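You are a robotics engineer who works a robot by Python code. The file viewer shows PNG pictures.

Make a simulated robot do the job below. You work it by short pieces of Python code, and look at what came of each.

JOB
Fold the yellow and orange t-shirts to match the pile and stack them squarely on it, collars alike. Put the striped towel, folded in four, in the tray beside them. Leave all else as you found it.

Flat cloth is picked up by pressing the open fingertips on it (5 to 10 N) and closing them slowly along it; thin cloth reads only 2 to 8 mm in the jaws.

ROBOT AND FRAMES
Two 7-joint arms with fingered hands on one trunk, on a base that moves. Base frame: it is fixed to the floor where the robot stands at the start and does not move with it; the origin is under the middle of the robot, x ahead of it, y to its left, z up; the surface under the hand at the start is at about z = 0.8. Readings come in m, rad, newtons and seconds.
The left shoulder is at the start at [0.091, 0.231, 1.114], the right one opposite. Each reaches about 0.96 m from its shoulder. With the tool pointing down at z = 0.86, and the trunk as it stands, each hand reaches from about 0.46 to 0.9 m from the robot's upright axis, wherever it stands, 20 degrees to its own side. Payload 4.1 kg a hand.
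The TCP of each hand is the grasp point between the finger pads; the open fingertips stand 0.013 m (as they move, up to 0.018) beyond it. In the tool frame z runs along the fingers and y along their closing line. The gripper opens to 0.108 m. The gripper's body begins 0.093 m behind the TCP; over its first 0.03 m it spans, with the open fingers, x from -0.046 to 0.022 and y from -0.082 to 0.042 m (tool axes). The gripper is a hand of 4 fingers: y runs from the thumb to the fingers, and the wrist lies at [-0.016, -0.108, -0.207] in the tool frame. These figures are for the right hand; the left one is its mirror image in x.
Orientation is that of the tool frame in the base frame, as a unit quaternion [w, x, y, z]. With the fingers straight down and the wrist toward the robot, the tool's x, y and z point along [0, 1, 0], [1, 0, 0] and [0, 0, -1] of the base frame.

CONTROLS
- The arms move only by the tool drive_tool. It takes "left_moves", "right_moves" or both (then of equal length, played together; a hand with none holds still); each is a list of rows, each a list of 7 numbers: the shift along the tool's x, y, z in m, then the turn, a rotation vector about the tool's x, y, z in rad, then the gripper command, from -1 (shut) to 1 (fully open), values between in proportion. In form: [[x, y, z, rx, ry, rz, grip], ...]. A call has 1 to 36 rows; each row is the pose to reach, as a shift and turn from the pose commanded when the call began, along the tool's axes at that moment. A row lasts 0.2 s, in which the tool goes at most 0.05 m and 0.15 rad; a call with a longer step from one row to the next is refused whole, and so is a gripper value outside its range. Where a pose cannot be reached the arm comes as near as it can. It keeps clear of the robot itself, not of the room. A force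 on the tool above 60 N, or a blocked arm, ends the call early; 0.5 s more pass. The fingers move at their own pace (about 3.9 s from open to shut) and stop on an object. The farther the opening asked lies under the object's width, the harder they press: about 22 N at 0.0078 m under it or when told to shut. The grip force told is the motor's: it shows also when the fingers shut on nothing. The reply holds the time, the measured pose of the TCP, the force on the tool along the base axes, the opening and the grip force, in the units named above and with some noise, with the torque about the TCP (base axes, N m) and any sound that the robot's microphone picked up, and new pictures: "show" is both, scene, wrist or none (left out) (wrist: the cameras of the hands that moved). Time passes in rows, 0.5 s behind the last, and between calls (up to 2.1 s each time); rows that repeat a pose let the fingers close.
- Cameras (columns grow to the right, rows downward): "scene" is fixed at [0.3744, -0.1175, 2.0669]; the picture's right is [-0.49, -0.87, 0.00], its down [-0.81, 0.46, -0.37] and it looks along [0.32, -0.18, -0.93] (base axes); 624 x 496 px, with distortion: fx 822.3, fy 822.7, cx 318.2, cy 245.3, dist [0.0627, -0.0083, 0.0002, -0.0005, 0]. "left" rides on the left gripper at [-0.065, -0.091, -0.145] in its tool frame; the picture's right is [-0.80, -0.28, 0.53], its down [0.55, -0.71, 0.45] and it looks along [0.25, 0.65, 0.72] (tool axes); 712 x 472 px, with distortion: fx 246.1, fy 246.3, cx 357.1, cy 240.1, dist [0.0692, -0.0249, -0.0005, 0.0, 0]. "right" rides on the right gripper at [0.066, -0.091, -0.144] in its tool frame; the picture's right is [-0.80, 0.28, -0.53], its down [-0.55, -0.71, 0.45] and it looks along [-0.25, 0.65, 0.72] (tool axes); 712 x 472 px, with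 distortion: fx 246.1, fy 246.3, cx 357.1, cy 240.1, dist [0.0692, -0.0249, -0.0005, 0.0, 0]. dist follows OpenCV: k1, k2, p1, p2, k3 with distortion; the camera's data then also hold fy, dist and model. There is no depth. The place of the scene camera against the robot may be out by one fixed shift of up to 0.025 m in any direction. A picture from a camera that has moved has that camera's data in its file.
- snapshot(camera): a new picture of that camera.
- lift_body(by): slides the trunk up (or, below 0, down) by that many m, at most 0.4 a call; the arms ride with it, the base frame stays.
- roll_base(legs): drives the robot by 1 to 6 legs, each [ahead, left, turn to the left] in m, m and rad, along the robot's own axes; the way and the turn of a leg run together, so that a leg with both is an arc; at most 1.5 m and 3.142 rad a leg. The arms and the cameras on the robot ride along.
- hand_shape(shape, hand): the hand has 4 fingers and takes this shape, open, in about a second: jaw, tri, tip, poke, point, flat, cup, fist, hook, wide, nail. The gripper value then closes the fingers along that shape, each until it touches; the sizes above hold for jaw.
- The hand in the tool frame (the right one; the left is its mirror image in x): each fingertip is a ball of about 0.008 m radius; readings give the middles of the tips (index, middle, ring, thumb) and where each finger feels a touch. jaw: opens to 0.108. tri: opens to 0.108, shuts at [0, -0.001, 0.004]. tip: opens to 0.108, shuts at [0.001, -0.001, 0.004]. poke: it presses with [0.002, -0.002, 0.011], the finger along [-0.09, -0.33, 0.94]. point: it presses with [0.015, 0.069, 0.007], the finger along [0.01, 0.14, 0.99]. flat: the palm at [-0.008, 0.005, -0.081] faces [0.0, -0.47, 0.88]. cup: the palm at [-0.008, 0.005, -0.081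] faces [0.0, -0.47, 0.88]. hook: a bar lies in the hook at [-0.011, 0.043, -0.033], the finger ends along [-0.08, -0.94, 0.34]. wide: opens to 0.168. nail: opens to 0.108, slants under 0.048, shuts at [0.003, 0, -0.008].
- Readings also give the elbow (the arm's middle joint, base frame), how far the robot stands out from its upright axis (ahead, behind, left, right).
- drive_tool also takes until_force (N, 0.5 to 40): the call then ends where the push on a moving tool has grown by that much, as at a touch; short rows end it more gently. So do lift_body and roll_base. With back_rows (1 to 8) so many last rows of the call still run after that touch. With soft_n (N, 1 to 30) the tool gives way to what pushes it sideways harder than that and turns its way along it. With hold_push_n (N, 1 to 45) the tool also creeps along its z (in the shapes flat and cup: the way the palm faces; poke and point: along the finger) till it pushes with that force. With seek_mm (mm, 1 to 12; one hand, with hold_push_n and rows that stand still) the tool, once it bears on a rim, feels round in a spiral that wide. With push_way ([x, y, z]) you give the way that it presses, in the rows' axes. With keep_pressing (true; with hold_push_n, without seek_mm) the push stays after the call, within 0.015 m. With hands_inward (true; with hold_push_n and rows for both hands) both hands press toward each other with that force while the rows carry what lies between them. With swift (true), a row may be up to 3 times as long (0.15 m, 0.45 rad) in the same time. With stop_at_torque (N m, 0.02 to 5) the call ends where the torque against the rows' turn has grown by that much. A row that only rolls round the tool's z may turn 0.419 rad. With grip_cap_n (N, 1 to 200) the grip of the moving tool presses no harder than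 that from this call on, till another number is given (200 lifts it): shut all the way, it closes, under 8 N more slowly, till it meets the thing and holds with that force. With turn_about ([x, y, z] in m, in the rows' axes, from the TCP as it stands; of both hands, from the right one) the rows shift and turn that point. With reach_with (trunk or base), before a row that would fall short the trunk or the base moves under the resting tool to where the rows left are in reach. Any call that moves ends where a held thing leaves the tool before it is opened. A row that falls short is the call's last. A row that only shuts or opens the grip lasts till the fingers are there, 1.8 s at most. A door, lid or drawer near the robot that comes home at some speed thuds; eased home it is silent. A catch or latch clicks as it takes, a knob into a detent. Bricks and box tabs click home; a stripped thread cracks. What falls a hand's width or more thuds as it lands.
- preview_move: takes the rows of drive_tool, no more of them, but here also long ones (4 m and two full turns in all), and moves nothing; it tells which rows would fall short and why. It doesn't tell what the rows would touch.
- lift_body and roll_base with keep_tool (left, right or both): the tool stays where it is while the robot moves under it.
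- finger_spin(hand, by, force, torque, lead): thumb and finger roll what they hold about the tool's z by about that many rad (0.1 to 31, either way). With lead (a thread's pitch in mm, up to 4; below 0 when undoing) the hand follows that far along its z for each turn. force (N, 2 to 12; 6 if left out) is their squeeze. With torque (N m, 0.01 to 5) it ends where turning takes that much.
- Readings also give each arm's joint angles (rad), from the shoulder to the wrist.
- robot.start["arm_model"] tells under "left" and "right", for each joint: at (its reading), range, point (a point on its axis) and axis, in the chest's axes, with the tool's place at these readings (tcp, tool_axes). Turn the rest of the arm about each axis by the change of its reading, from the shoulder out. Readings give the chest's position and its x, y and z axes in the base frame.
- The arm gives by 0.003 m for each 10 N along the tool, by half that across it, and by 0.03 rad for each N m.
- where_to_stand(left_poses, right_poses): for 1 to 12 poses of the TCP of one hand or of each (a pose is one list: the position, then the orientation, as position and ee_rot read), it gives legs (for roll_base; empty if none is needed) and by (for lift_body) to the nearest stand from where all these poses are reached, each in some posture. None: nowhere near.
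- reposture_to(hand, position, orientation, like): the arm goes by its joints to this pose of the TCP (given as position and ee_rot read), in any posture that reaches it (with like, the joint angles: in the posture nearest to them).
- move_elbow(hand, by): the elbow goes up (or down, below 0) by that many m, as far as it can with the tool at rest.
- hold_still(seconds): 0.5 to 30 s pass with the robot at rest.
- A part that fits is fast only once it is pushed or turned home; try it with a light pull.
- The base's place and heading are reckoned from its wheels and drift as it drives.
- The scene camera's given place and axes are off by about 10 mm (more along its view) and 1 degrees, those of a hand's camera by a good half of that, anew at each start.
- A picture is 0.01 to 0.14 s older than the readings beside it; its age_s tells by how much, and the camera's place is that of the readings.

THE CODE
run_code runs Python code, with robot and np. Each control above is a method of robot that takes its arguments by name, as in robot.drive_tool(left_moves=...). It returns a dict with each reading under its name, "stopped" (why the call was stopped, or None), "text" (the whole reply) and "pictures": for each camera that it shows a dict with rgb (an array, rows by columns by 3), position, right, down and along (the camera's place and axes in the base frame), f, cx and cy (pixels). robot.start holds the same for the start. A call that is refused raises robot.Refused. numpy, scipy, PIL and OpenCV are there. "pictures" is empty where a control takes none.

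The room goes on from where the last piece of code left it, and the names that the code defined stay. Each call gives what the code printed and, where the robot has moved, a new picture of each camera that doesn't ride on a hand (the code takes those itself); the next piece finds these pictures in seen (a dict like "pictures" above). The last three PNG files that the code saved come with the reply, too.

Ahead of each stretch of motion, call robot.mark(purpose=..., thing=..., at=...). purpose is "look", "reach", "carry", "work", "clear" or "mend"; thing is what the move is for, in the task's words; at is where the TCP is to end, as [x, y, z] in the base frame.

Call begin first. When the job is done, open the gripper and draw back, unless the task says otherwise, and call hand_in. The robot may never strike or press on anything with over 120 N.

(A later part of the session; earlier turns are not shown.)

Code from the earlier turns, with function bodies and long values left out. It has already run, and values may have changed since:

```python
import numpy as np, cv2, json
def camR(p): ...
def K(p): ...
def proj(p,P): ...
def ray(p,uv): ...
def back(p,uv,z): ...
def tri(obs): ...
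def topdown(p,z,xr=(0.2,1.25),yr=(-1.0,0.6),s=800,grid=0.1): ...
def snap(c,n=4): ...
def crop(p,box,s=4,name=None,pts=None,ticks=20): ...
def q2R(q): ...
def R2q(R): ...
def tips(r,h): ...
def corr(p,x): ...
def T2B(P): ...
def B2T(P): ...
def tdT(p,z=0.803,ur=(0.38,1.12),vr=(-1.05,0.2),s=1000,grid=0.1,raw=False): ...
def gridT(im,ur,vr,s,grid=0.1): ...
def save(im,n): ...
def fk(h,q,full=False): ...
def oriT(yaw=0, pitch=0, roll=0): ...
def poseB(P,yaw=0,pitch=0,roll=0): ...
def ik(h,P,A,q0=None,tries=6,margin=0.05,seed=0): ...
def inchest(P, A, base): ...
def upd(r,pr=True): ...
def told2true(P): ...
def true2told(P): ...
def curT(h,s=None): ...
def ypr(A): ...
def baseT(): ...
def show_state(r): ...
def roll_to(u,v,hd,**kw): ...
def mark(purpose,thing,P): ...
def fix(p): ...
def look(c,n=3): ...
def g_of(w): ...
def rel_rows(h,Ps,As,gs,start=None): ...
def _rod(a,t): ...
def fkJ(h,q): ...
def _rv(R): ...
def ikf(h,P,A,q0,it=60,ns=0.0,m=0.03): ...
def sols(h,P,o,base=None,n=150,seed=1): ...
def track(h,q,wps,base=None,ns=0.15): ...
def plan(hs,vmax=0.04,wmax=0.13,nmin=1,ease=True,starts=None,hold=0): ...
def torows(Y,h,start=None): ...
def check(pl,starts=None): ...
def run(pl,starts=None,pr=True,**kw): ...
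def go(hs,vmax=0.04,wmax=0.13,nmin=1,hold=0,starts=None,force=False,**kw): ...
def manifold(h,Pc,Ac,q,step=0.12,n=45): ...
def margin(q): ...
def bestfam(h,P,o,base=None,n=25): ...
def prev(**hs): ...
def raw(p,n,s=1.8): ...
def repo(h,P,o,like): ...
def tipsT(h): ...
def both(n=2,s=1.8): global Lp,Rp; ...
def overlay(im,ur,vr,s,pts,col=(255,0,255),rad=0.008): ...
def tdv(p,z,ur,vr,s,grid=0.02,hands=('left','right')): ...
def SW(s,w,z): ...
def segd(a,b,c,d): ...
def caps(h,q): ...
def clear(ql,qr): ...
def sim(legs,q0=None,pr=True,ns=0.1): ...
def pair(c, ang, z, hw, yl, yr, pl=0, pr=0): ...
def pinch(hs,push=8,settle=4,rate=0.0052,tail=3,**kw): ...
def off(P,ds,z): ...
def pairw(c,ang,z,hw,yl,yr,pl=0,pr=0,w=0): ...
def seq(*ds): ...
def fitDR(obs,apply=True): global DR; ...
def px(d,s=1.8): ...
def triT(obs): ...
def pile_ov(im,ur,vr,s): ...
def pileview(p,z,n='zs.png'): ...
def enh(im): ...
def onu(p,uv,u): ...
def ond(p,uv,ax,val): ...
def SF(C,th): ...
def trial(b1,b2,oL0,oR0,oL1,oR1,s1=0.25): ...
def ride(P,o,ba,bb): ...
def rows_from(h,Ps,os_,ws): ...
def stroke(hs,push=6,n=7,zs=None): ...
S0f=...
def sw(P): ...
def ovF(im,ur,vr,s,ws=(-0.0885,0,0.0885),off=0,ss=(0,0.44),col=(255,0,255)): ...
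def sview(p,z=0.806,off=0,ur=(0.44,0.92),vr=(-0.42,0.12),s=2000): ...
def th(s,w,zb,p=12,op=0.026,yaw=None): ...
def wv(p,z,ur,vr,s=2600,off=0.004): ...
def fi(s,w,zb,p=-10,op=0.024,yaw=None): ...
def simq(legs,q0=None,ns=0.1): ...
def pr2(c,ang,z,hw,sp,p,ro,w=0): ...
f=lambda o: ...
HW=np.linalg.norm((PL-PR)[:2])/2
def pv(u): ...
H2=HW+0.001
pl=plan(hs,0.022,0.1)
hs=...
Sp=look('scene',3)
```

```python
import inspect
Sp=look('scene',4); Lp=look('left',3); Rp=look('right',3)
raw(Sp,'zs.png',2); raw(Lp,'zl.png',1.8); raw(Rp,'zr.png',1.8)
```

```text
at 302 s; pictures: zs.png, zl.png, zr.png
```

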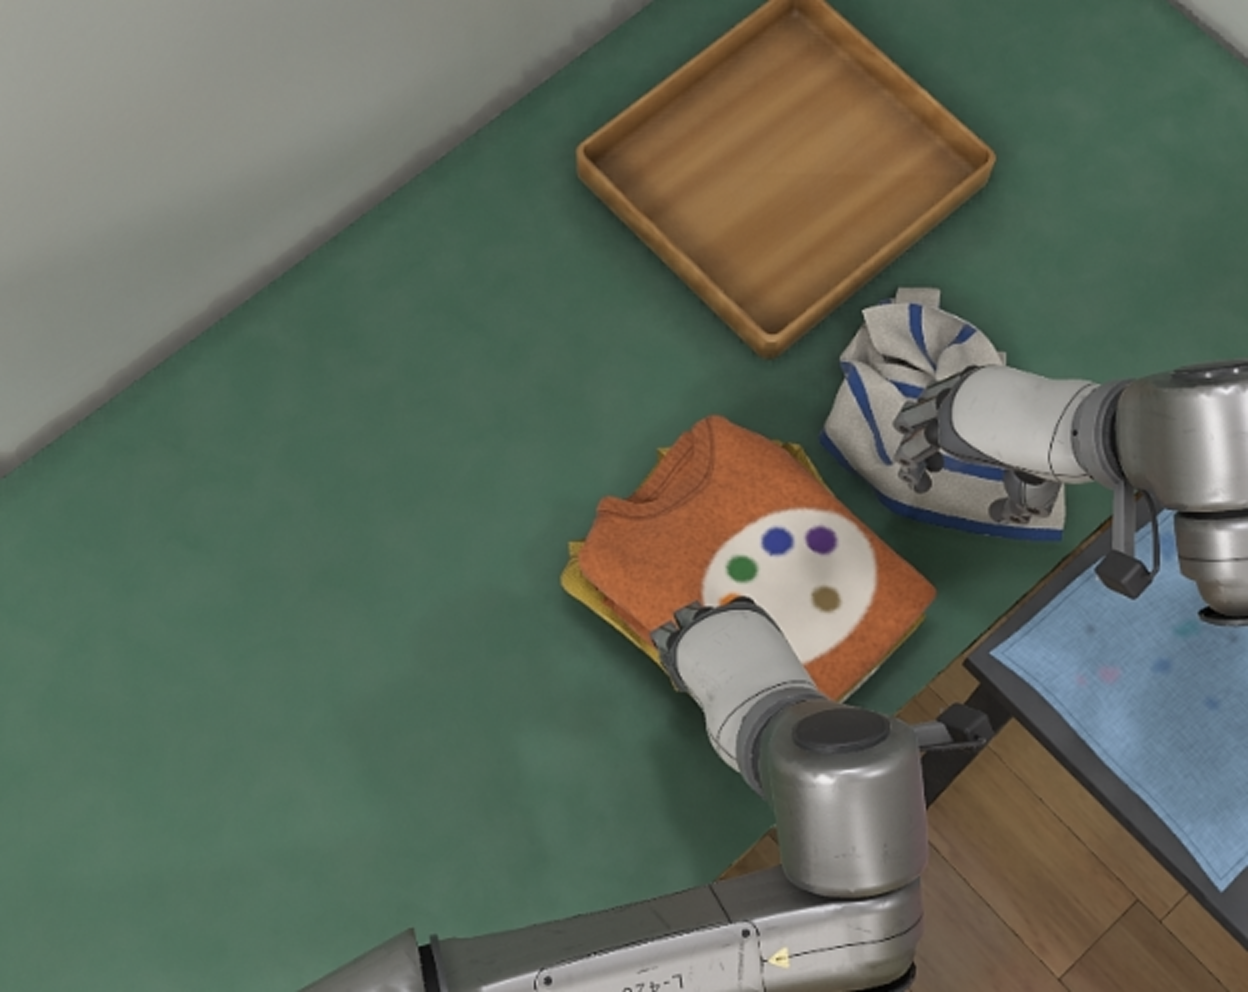

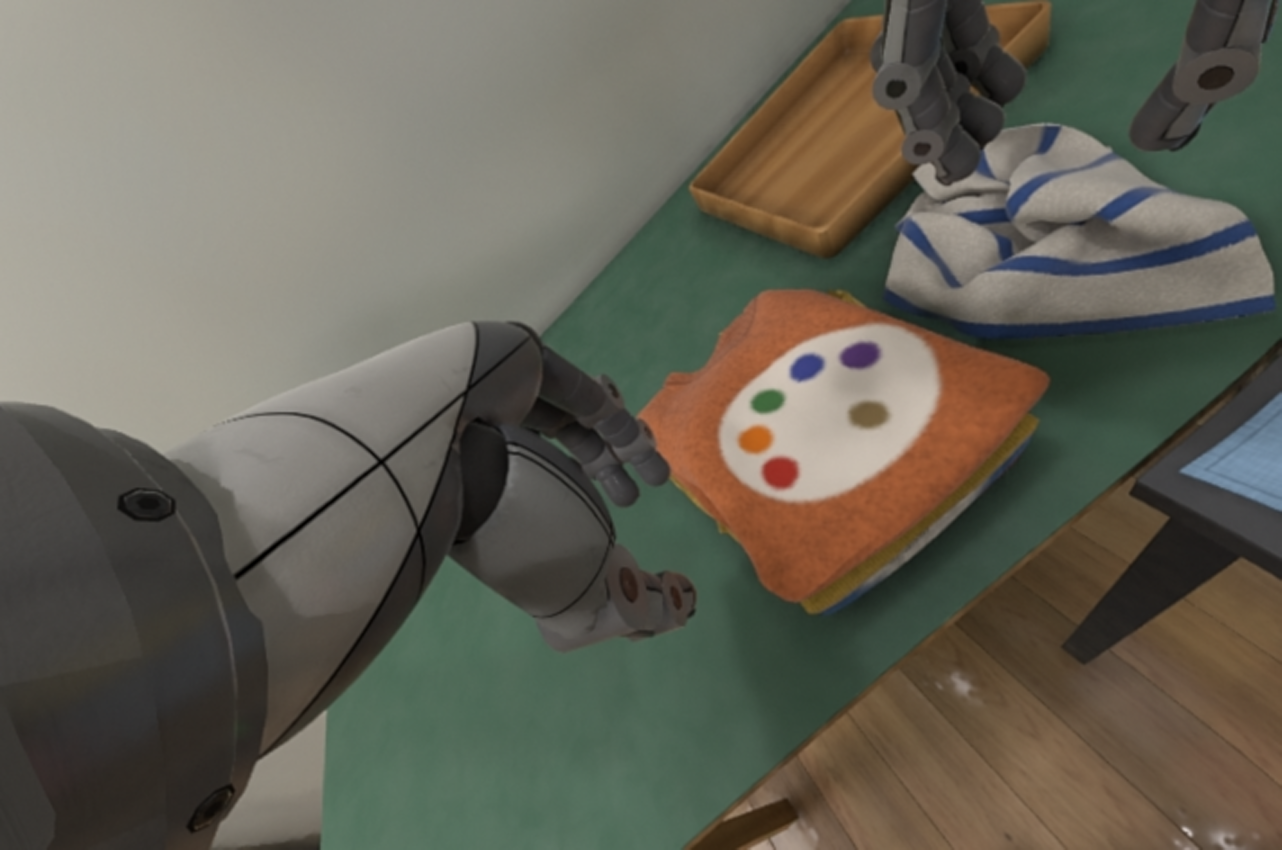

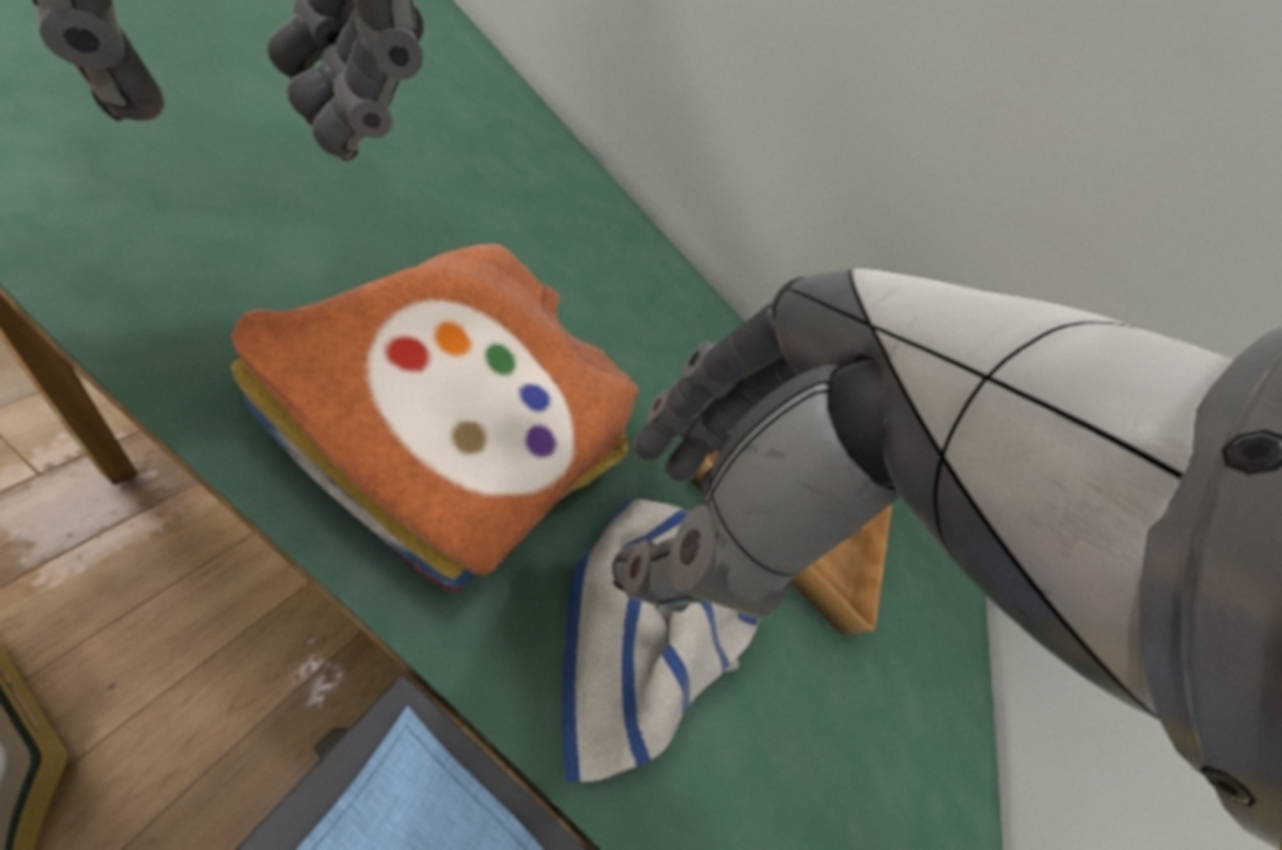

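```python
crop(Lp,(480,50,712,200),5.5,'a.png')
S0=robot.start['pictures']['scene']
crop(S0,(395,130,545,285),7,'b.png')
crop(Rp,(295,260,445,445),6,'c.png')
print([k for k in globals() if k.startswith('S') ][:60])
```

```text
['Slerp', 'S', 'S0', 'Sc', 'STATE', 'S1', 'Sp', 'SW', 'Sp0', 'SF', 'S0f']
at 302 s; pictures: a.png, b.png, c.png
```

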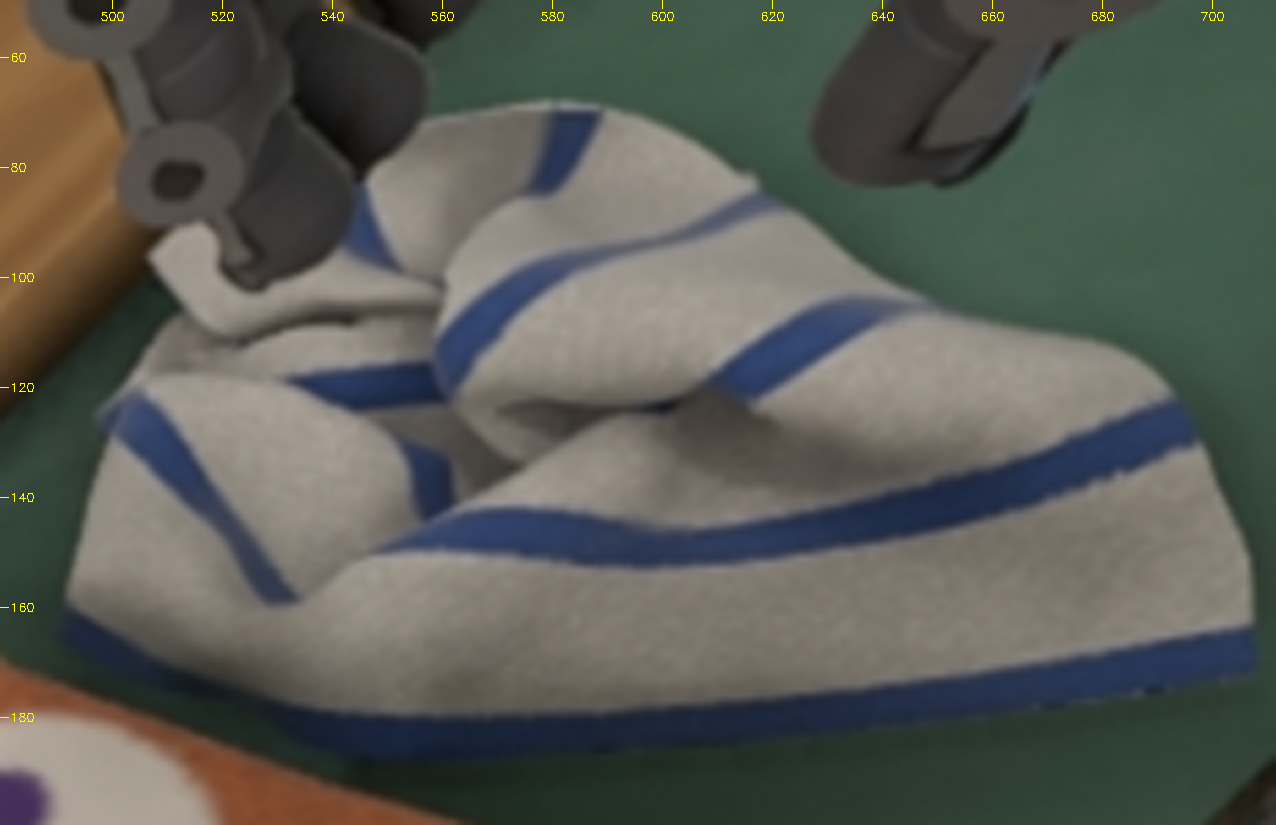

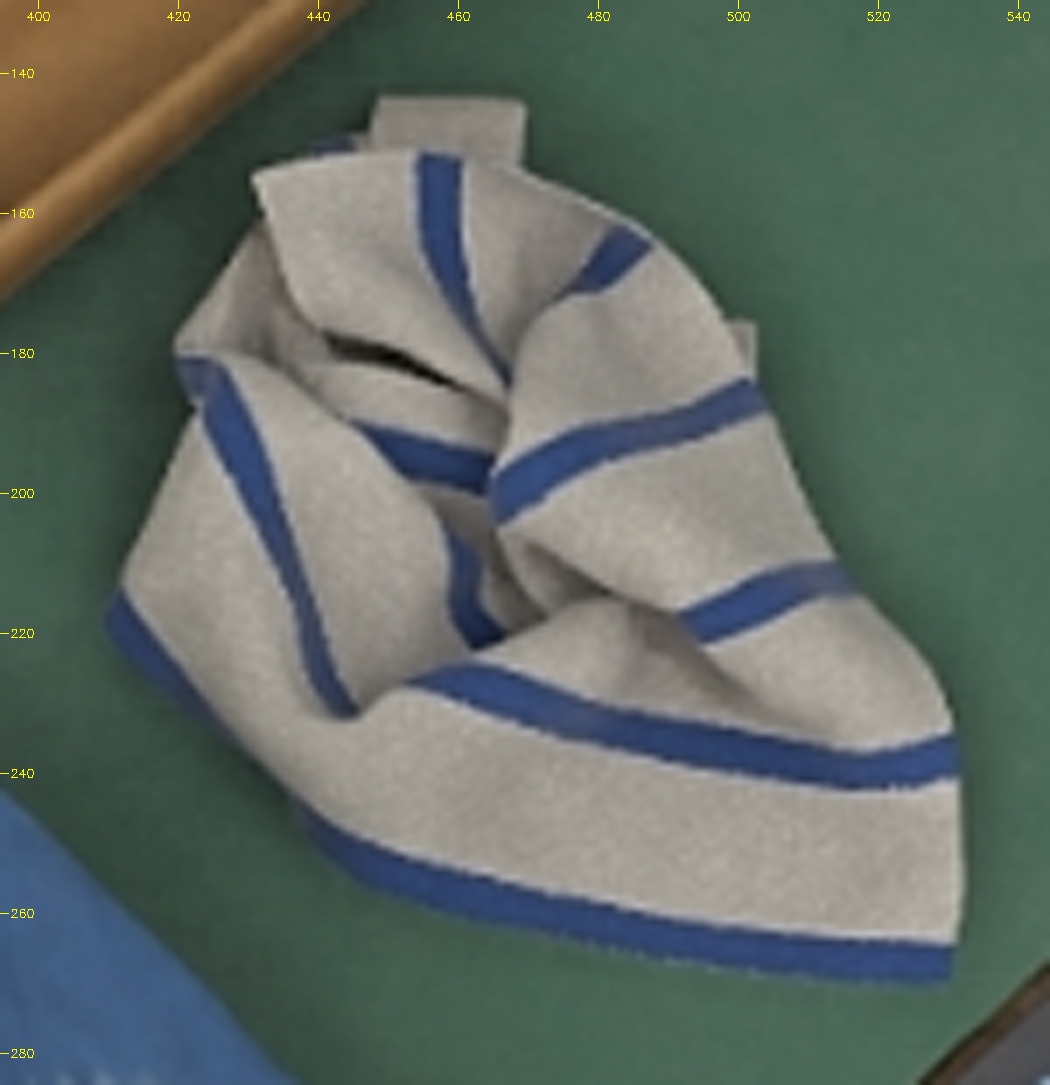

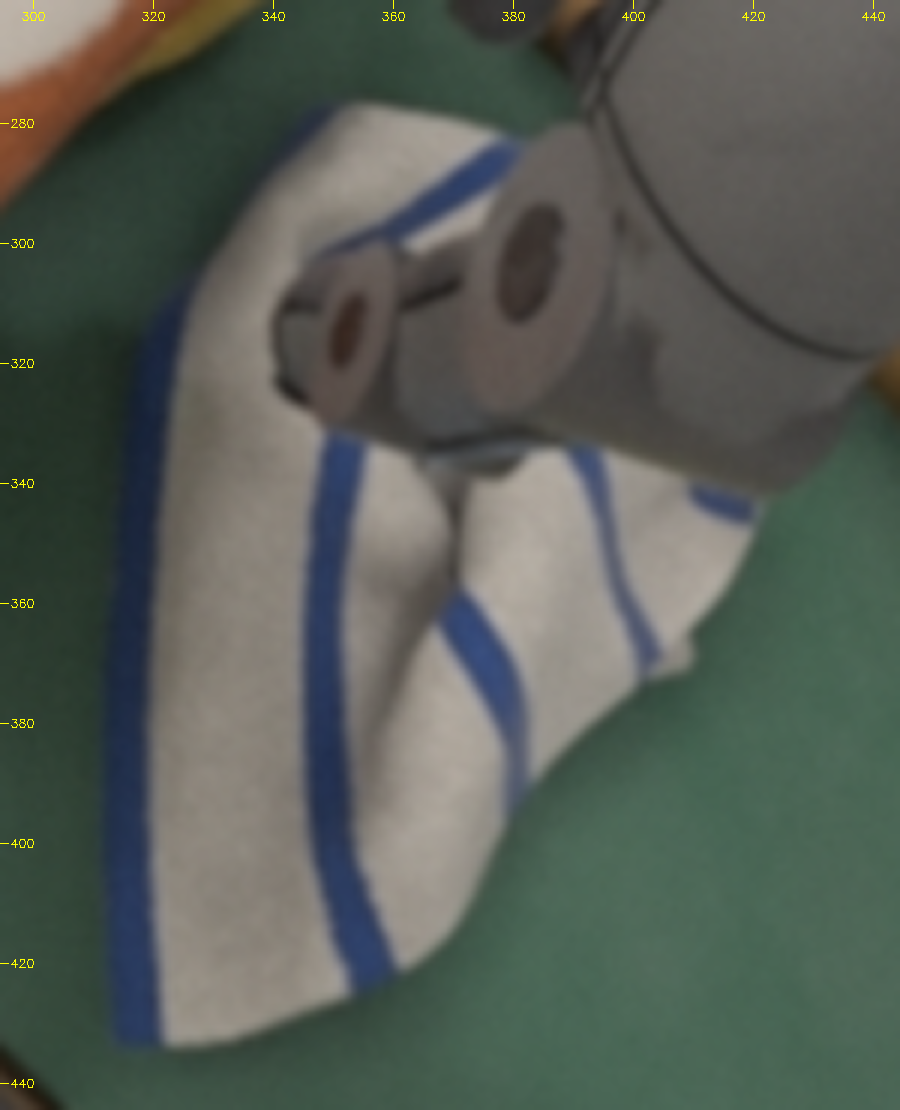

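```python
def cl(X,Y): return (480+X/5.5-0.5,50+Y/5.5-0.5)
def cs(X,Y): return (395+X/7-0.5,130+Y/7-0.5)
def cr(X,Y): return (295+X/6-0.5,260+Y/6-0.5)
S0f=S0f if isinstance(S0f,dict) else S0
pts={'A':(cl(1257,672),cs(950,982),cr(117,1043)),
 'A in':(cl(1253,627),cs(955,943),cr(163,1043)),
 's2a':(cl(1199,440),cs(958,778),cr(353,995)),
 's2b':(cl(1175,397),cs(952,735),cr(400,968)),
 'B':(cl(62,632),cs(105,620),None),
 'Bin':(cl(67,603),cs(122,585),cr(340,103)),
 's2B':(cl(143,390),cs(222,360),None),
 's3':(cl(945,308),cs(855,592),cr(508,820)),
 's4':(cl(775,203),cs(768,410),cr(645,678)),
 's5':(cl(603,112),cs(650,245),cr(752,520)),
 'C':(cl(150,257),cs(252,175),None),
 'kink':(cl(300,598),cs(358,712),None),
 'ebend':(cl(340,755),cs(355,880),cr(160,330)),
 'tip2':(cl(750,177),cs(756,322),cr(695,660))}
for n,(a,b,c) in pts.items():
    obs=[(Lp,a),(S0f,b)]+([(Rp,c)] if c else [])
    X,res=triT(obs); print(n,X,np.round(res,1))
print(S0f['position'],Sp['position'])
```

```text
A [ 0.4378 -0.7389  0.7986] [0. 0. 0.]
A in [ 0.4433 -0.7466  0.7998] [0. 0. 0.]
s2a [ 0.4695 -0.7713  0.8133] [0. 0. 0.]
s2b [ 0.4774 -0.7761  0.8173] [0. 0. 0.]
B [ 0.6298 -0.6548  0.8035] [0. 0.]
Bin [ 0.6306 -0.6588  0.8095] [0. 0. 0.]
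s2B [ 0.6533 -0.7123  0.8288] [0. 0.]
s3 [ 0.5175 -0.7847  0.8187] [0. 0. 0.]
s4 [ 0.5622 -0.8004  0.824 ] [0. 0. 0.]
s5 [ 0.6058 -0.8029  0.8398] [0. 0. 0.]
C [ 0.6819 -0.7478  0.8355] [0. 0.]
kink [ 0.5695 -0.6712  0.8295] [0. 0.]
ebend [ 0.5469 -0.6558  0.7984] [0. 0. 0.]
tip2 [ 0.5822 -0.8213  0.8105] [0. 0. 0.]
[ 0.3639 -0.1085  2.0494] [ 0.364  -0.1085  2.0494]
at 302 s; pictures: none, as the robot has not moved
```

```python
PA=np.array([0.4725,-0.741,0.838])
mark('reach','striped towel',[PA[0],PA[1],0.8135])
r=go({'right':[((0.478,-0.715,0.93),(6,1,0),0.036),(PA,(-2,2,0),0.033)]},hold=1)
Rp=look('right',3); Lp=look('left',2)
print(tipsT('right'))
crop(Rp,(260,180,480,380),5,'a.png')
save(tdv(Rp,0.803,(0.40,0.60),(-0.84,-0.64),4000,0.02,('right',)),'b.png')
save(tdv(Lp,0.803,(0.40,0.60),(-0.84,-0.64),4000,0.02,('right',)),'c.png')
```

```text
preview 7 rows: ['every row is in reach']
t 304.2 stopped: None | base [-0.06  -0.247 -9.137  1.2  ]
 left  P [ 0.482  -0.4147  1.0001] ypr [-12.9  -0.    0. ] F [-0.7  0.4 -0.6] w 0.0373 gf 0.0 q [ 1.49  0.5  -1.39  2.1   0.86 -1.65  1.84] elb [ 0.45 -0.03  1.21]
 right P [ 0.4722 -0.7408  0.838 ] ypr [-2.2  1.8  0.2] F [-0.3  0.   1.9] w 0.0337 gf 0.1 q [ 0.89  1.47 -1.5   1.99  0.46 -0.56  1.32] elb [ 0.08 -0.86  1.2 ]
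  > right joints allow a turn about the tool's z of: [2.269, -0.524]
[[ 0.4962 -0.7328  0.835 ]
 [ 0.4956 -0.7513  0.8349]
 [ 0.4967 -0.7689  0.8377]
 [ 0.4471 -0.7415  0.8342]]
at 304 s; pictures: scene, a.png, b.png, c.png
```

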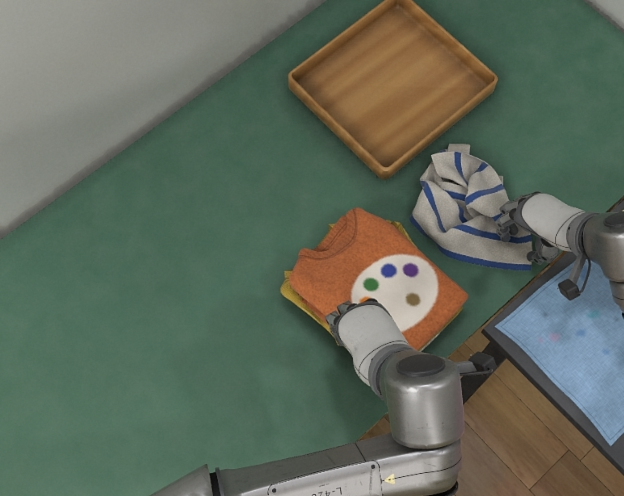

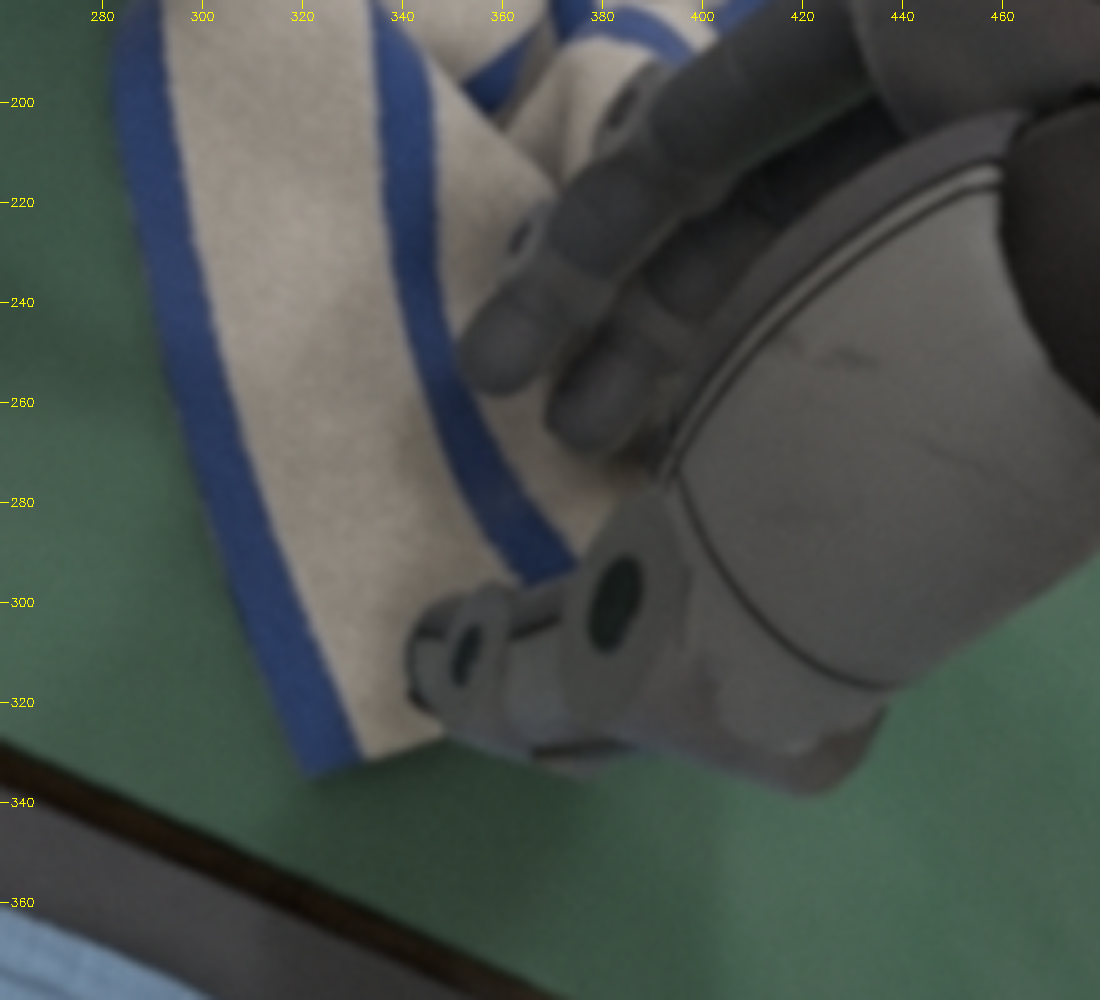

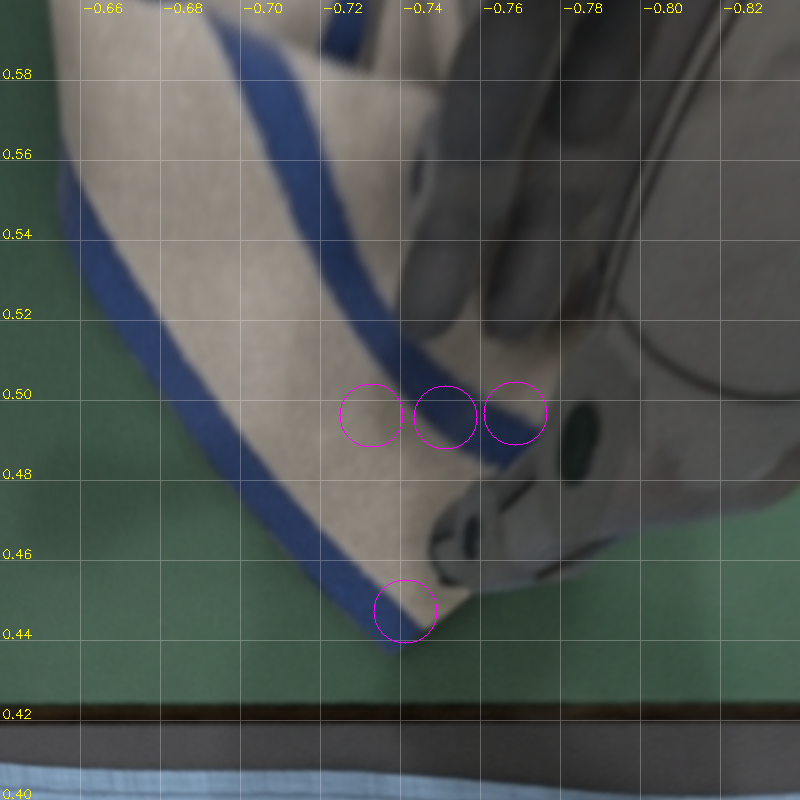

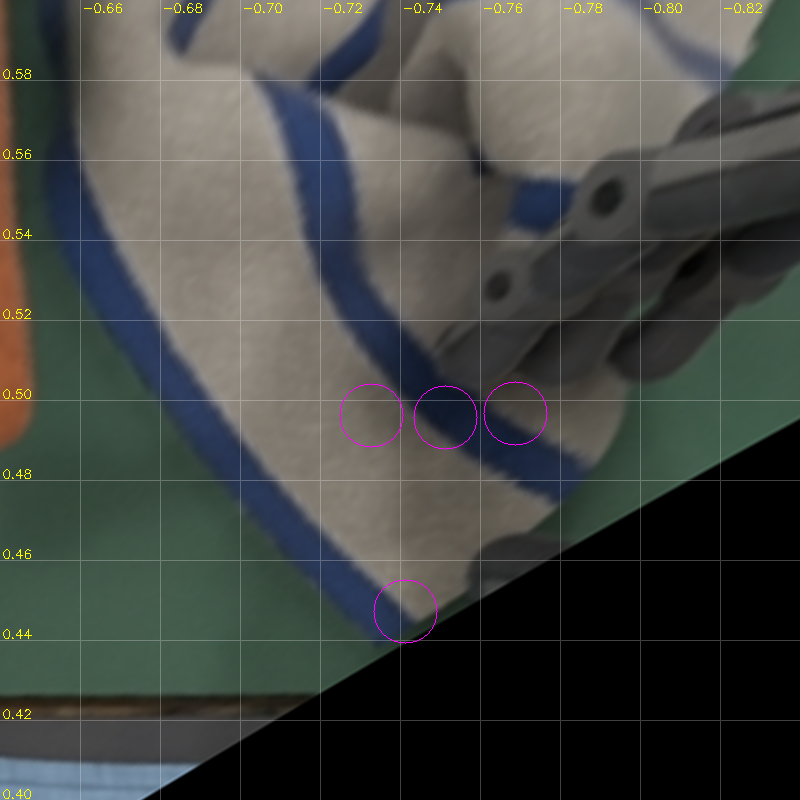

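```python
r=pinch({'right':((0.002,0.001,-0.0245),-1)},push=8,settle=4)
Rp=look('right',3); Lp=look('left',2)
crop(Rp,(260,180,480,380),5,'a.png'); crop(Lp,(480,50,712,220),5,'b.png')
```

```text
t 308.3 stopped: None | base [-0.06  -0.247 -9.252  1.2  ]
 left  P [ 0.4816 -0.4148  1.0005] ypr [-12.9  -0.    0. ] F [-0.5  0.5 -0.6] w 0.0373 gf 0.0 q [ 1.49  0.5  -1.39  2.1   0.86 -1.65  1.84] elb [ 0.45 -0.04  1.21]
 right P [ 0.4605 -0.7393  0.8123] ypr [-2.2  2.2  0. ] F [-0.7  0.2  9.3] w 0.005 gf 22.5 q [ 0.8   1.44 -1.46  1.96  0.35 -0.54  1.38] elb [ 0.07 -0.87  1.18]
  > left_mean force: [-0.47, 0.54, -0.62]
  > right_mean force: [1.25, -0.97, 9.14]
  > right joints allow a turn about the tool's z of: [2.269, -6.283]
at 308 s; pictures: scene, a.png, b.png
```

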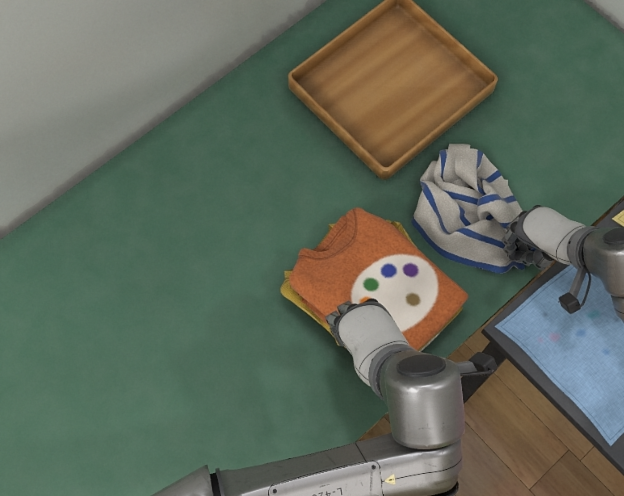

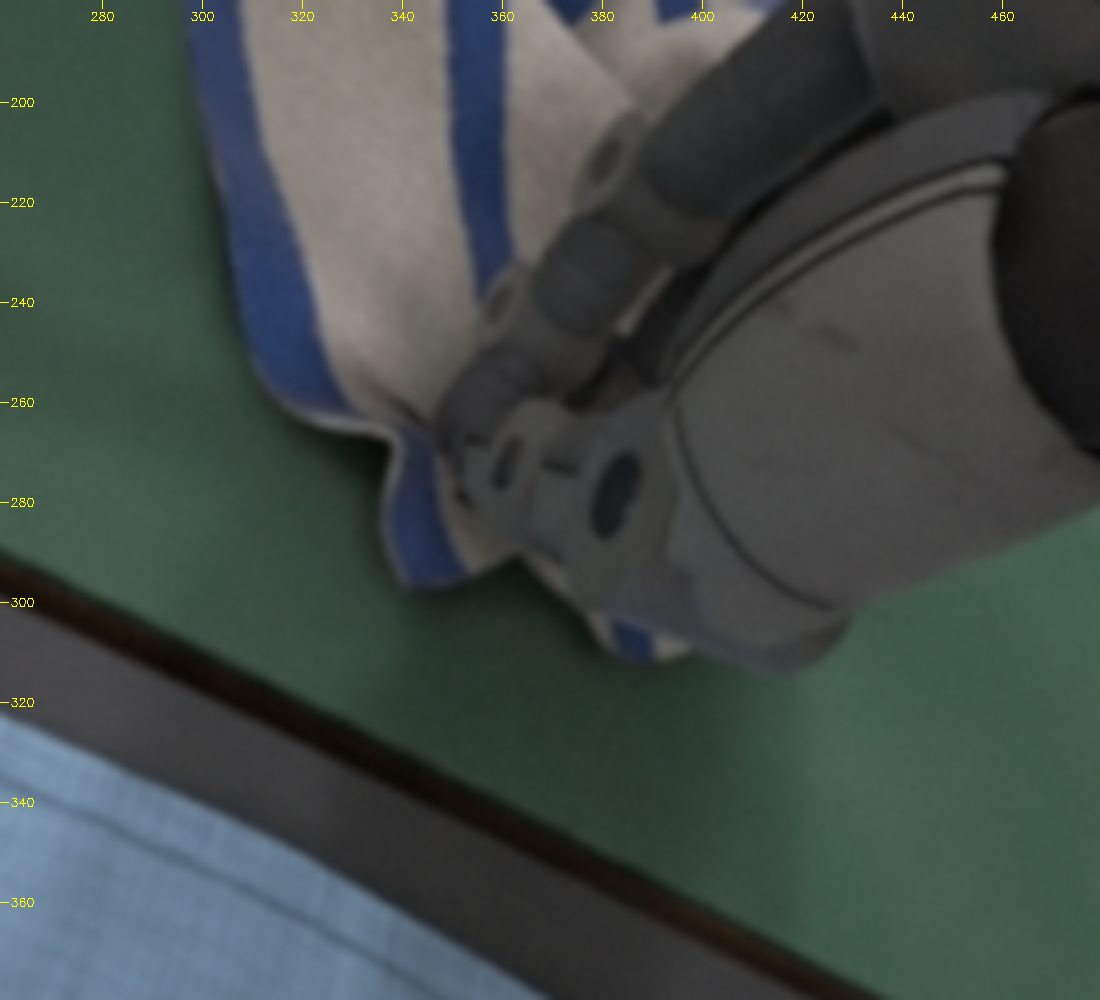

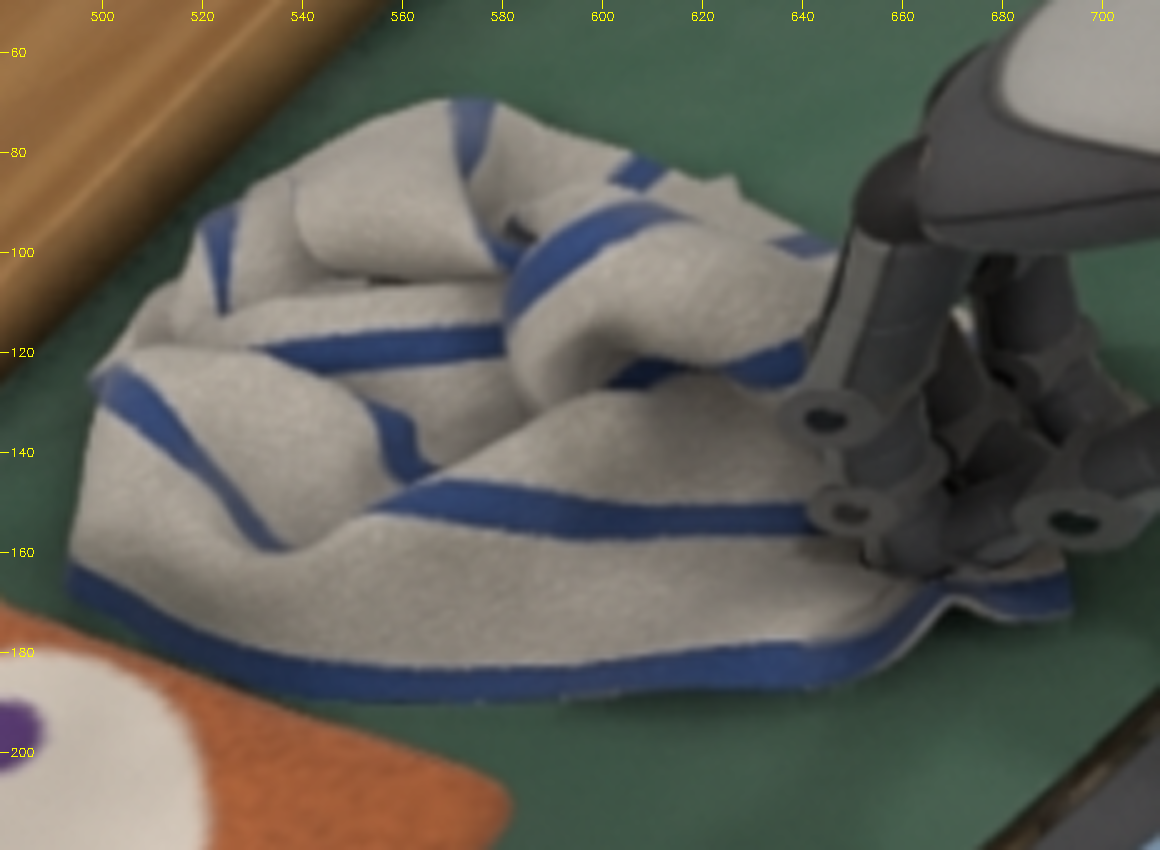

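```python
mark('carry','striped towel',[0.53,-0.76,1.27])
pl=plan({'right':[((0.475,-0.745,0.90),(-2,2,0),0),((0.53,-0.765,1.06),(-4,4,0),0),((0.535,-0.765,1.27),(-6,8,0),0)],
         'left':[((0.485,-0.39,1.02),(-13,0,0),0.04),((0.50,-0.32,1.09),(-13,3,0),0.04),((0.52,-0.26,1.16),(-13,8,0),0.04)]},vmax=0.035,hold=2)
if check(pl): r=run(pl)
both()
```

```text
preview 18 rows: ['every row is in reach']
t 309.3 stopped: stopped in row 3 (right hand): the held thing left the tool; the commanded pose is now the measured one | base [-0.06  -0.247 -9.252  1.2  ]
 left  P [ 0.4838 -0.3971  1.0139] ypr [-12.9   0.2   0. ] F [-0.6  0.3  0.1] w 0.0373 gf 0.1 q [ 1.49  0.55 -1.36  2.15  0.88 -1.66  1.83] elb [ 0.45 -0.02  1.21]
 right P [ 0.4693 -0.7422  0.8715] ypr [-2.2  1.8  0.2] F [ 0.  -1.7  1. ] w 0.0 gf 10.6 q [ 0.94  1.52 -1.49  2.05  0.56 -0.58  1.26] elb [ 0.06 -0.87  1.22]
  > left joints allow a turn about the tool's z of: [4.538, -1.571]
  > right joints allow a turn about the tool's z of: [2.094, -0.349]
  > stopped in row 3 (right hand): the held thing left the tool; the commanded pose is now the measured one
at 309 s; pictures: scene, zl.png, zr.png
```

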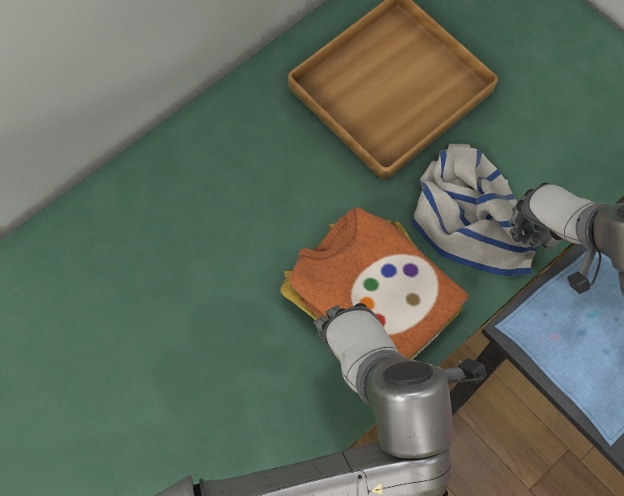

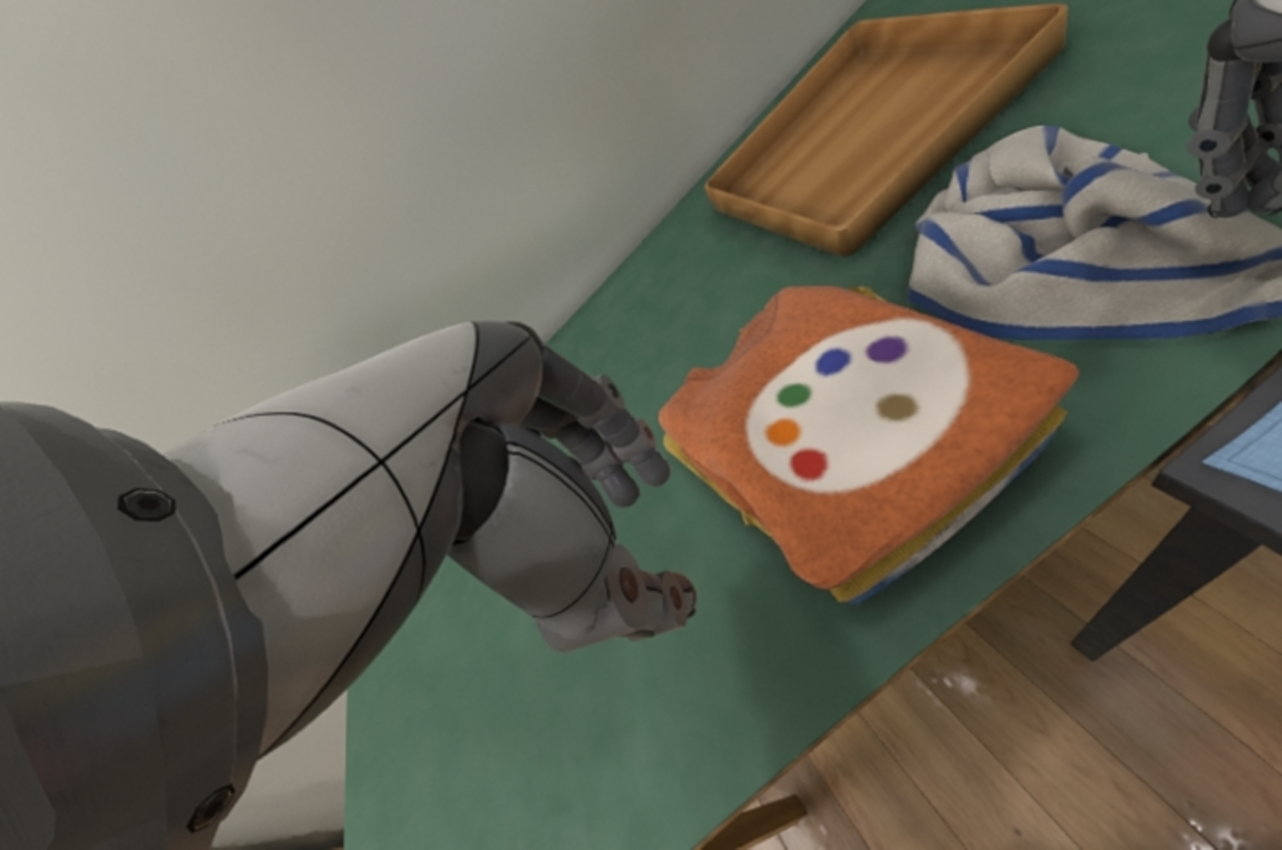

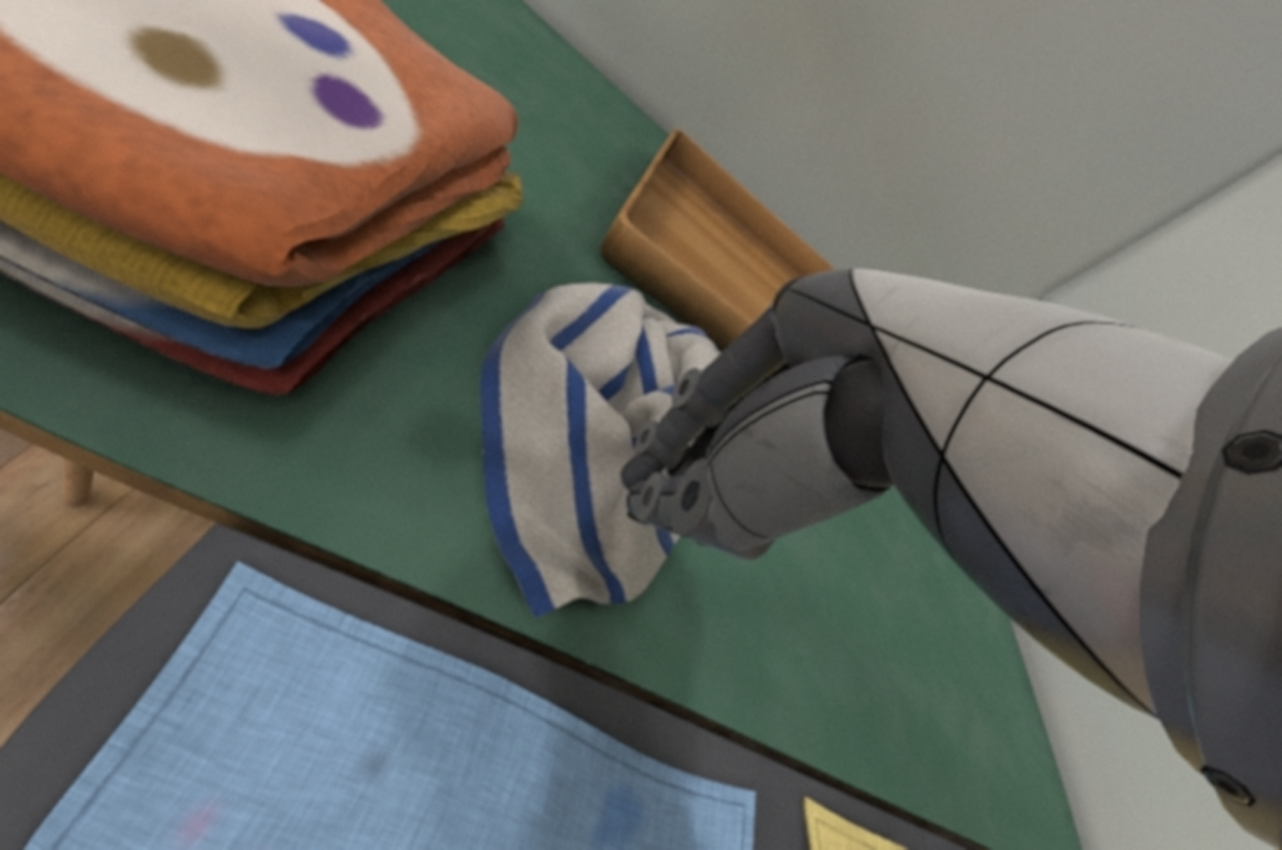

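```python
cA=ond(Rp,(533/1.8,614/1.8),2,0.801); print(cA, ond(Rp,(624/1.8,602/1.8),2,0.81))
PA=np.array([cA[0]+0.013+0.032,cA[1]-0.002,0.84])
mark('mend','striped towel',[PA[0],PA[1],0.8135])
r=go({'right':[(PA+[0,0,0.012],(0,2,0),0.03),(PA,(0,2,0),0.05)]},hold=2)
Rp=look('right',3); Lp=look('left',2)
print(tipsT('right'))
crop(Rp,(260,180,480,380),5,'a.png')
save(tdv(Rp,0.803,(0.40,0.60),(-0.84,-0.64),4000,0.02,('right',)),'b.png')
```

```text
[ 0.4338 -0.7337  0.801 ] [ 0.4536 -0.772   0.81  ]
preview 12 rows: ['every row is in reach']
t 312.0 stopped: None | base [-0.06  -0.247 -9.252  1.2  ]
 left  P [ 0.4838 -0.3979  1.0135] ypr [-12.9  -0.    0. ] F [-0.6  0.4  0. ] w 0.0373 gf 0.0 q [ 1.49  0.55 -1.36  2.15  0.88 -1.66  1.83] elb [ 0.45 -0.02  1.21]
 right P [ 0.479  -0.7366  0.8398] ypr [-0.1  1.8  0.1] F [-1.2 -0.6  1.1] w 0.0462 gf 0.0 q [ 0.89  1.45 -1.48  1.98  0.5  -0.55  1.25] elb [ 0.08 -0.86  1.2 ]
  > left_mean force: [-0.55, 0.41, 0.08]
  > right_mean force: [-1.25, -0.67, 1.08]
  > right joints allow a turn about the tool's z of: [2.269, -0.349]
[[ 0.5115 -0.7274  0.8362]
 [ 0.5126 -0.7458  0.8363]
 [ 0.5119 -0.7632  0.8394]
 [ 0.4467 -0.739   0.836 ]]
at 312 s; pictures: scene, a.png, b.png
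```

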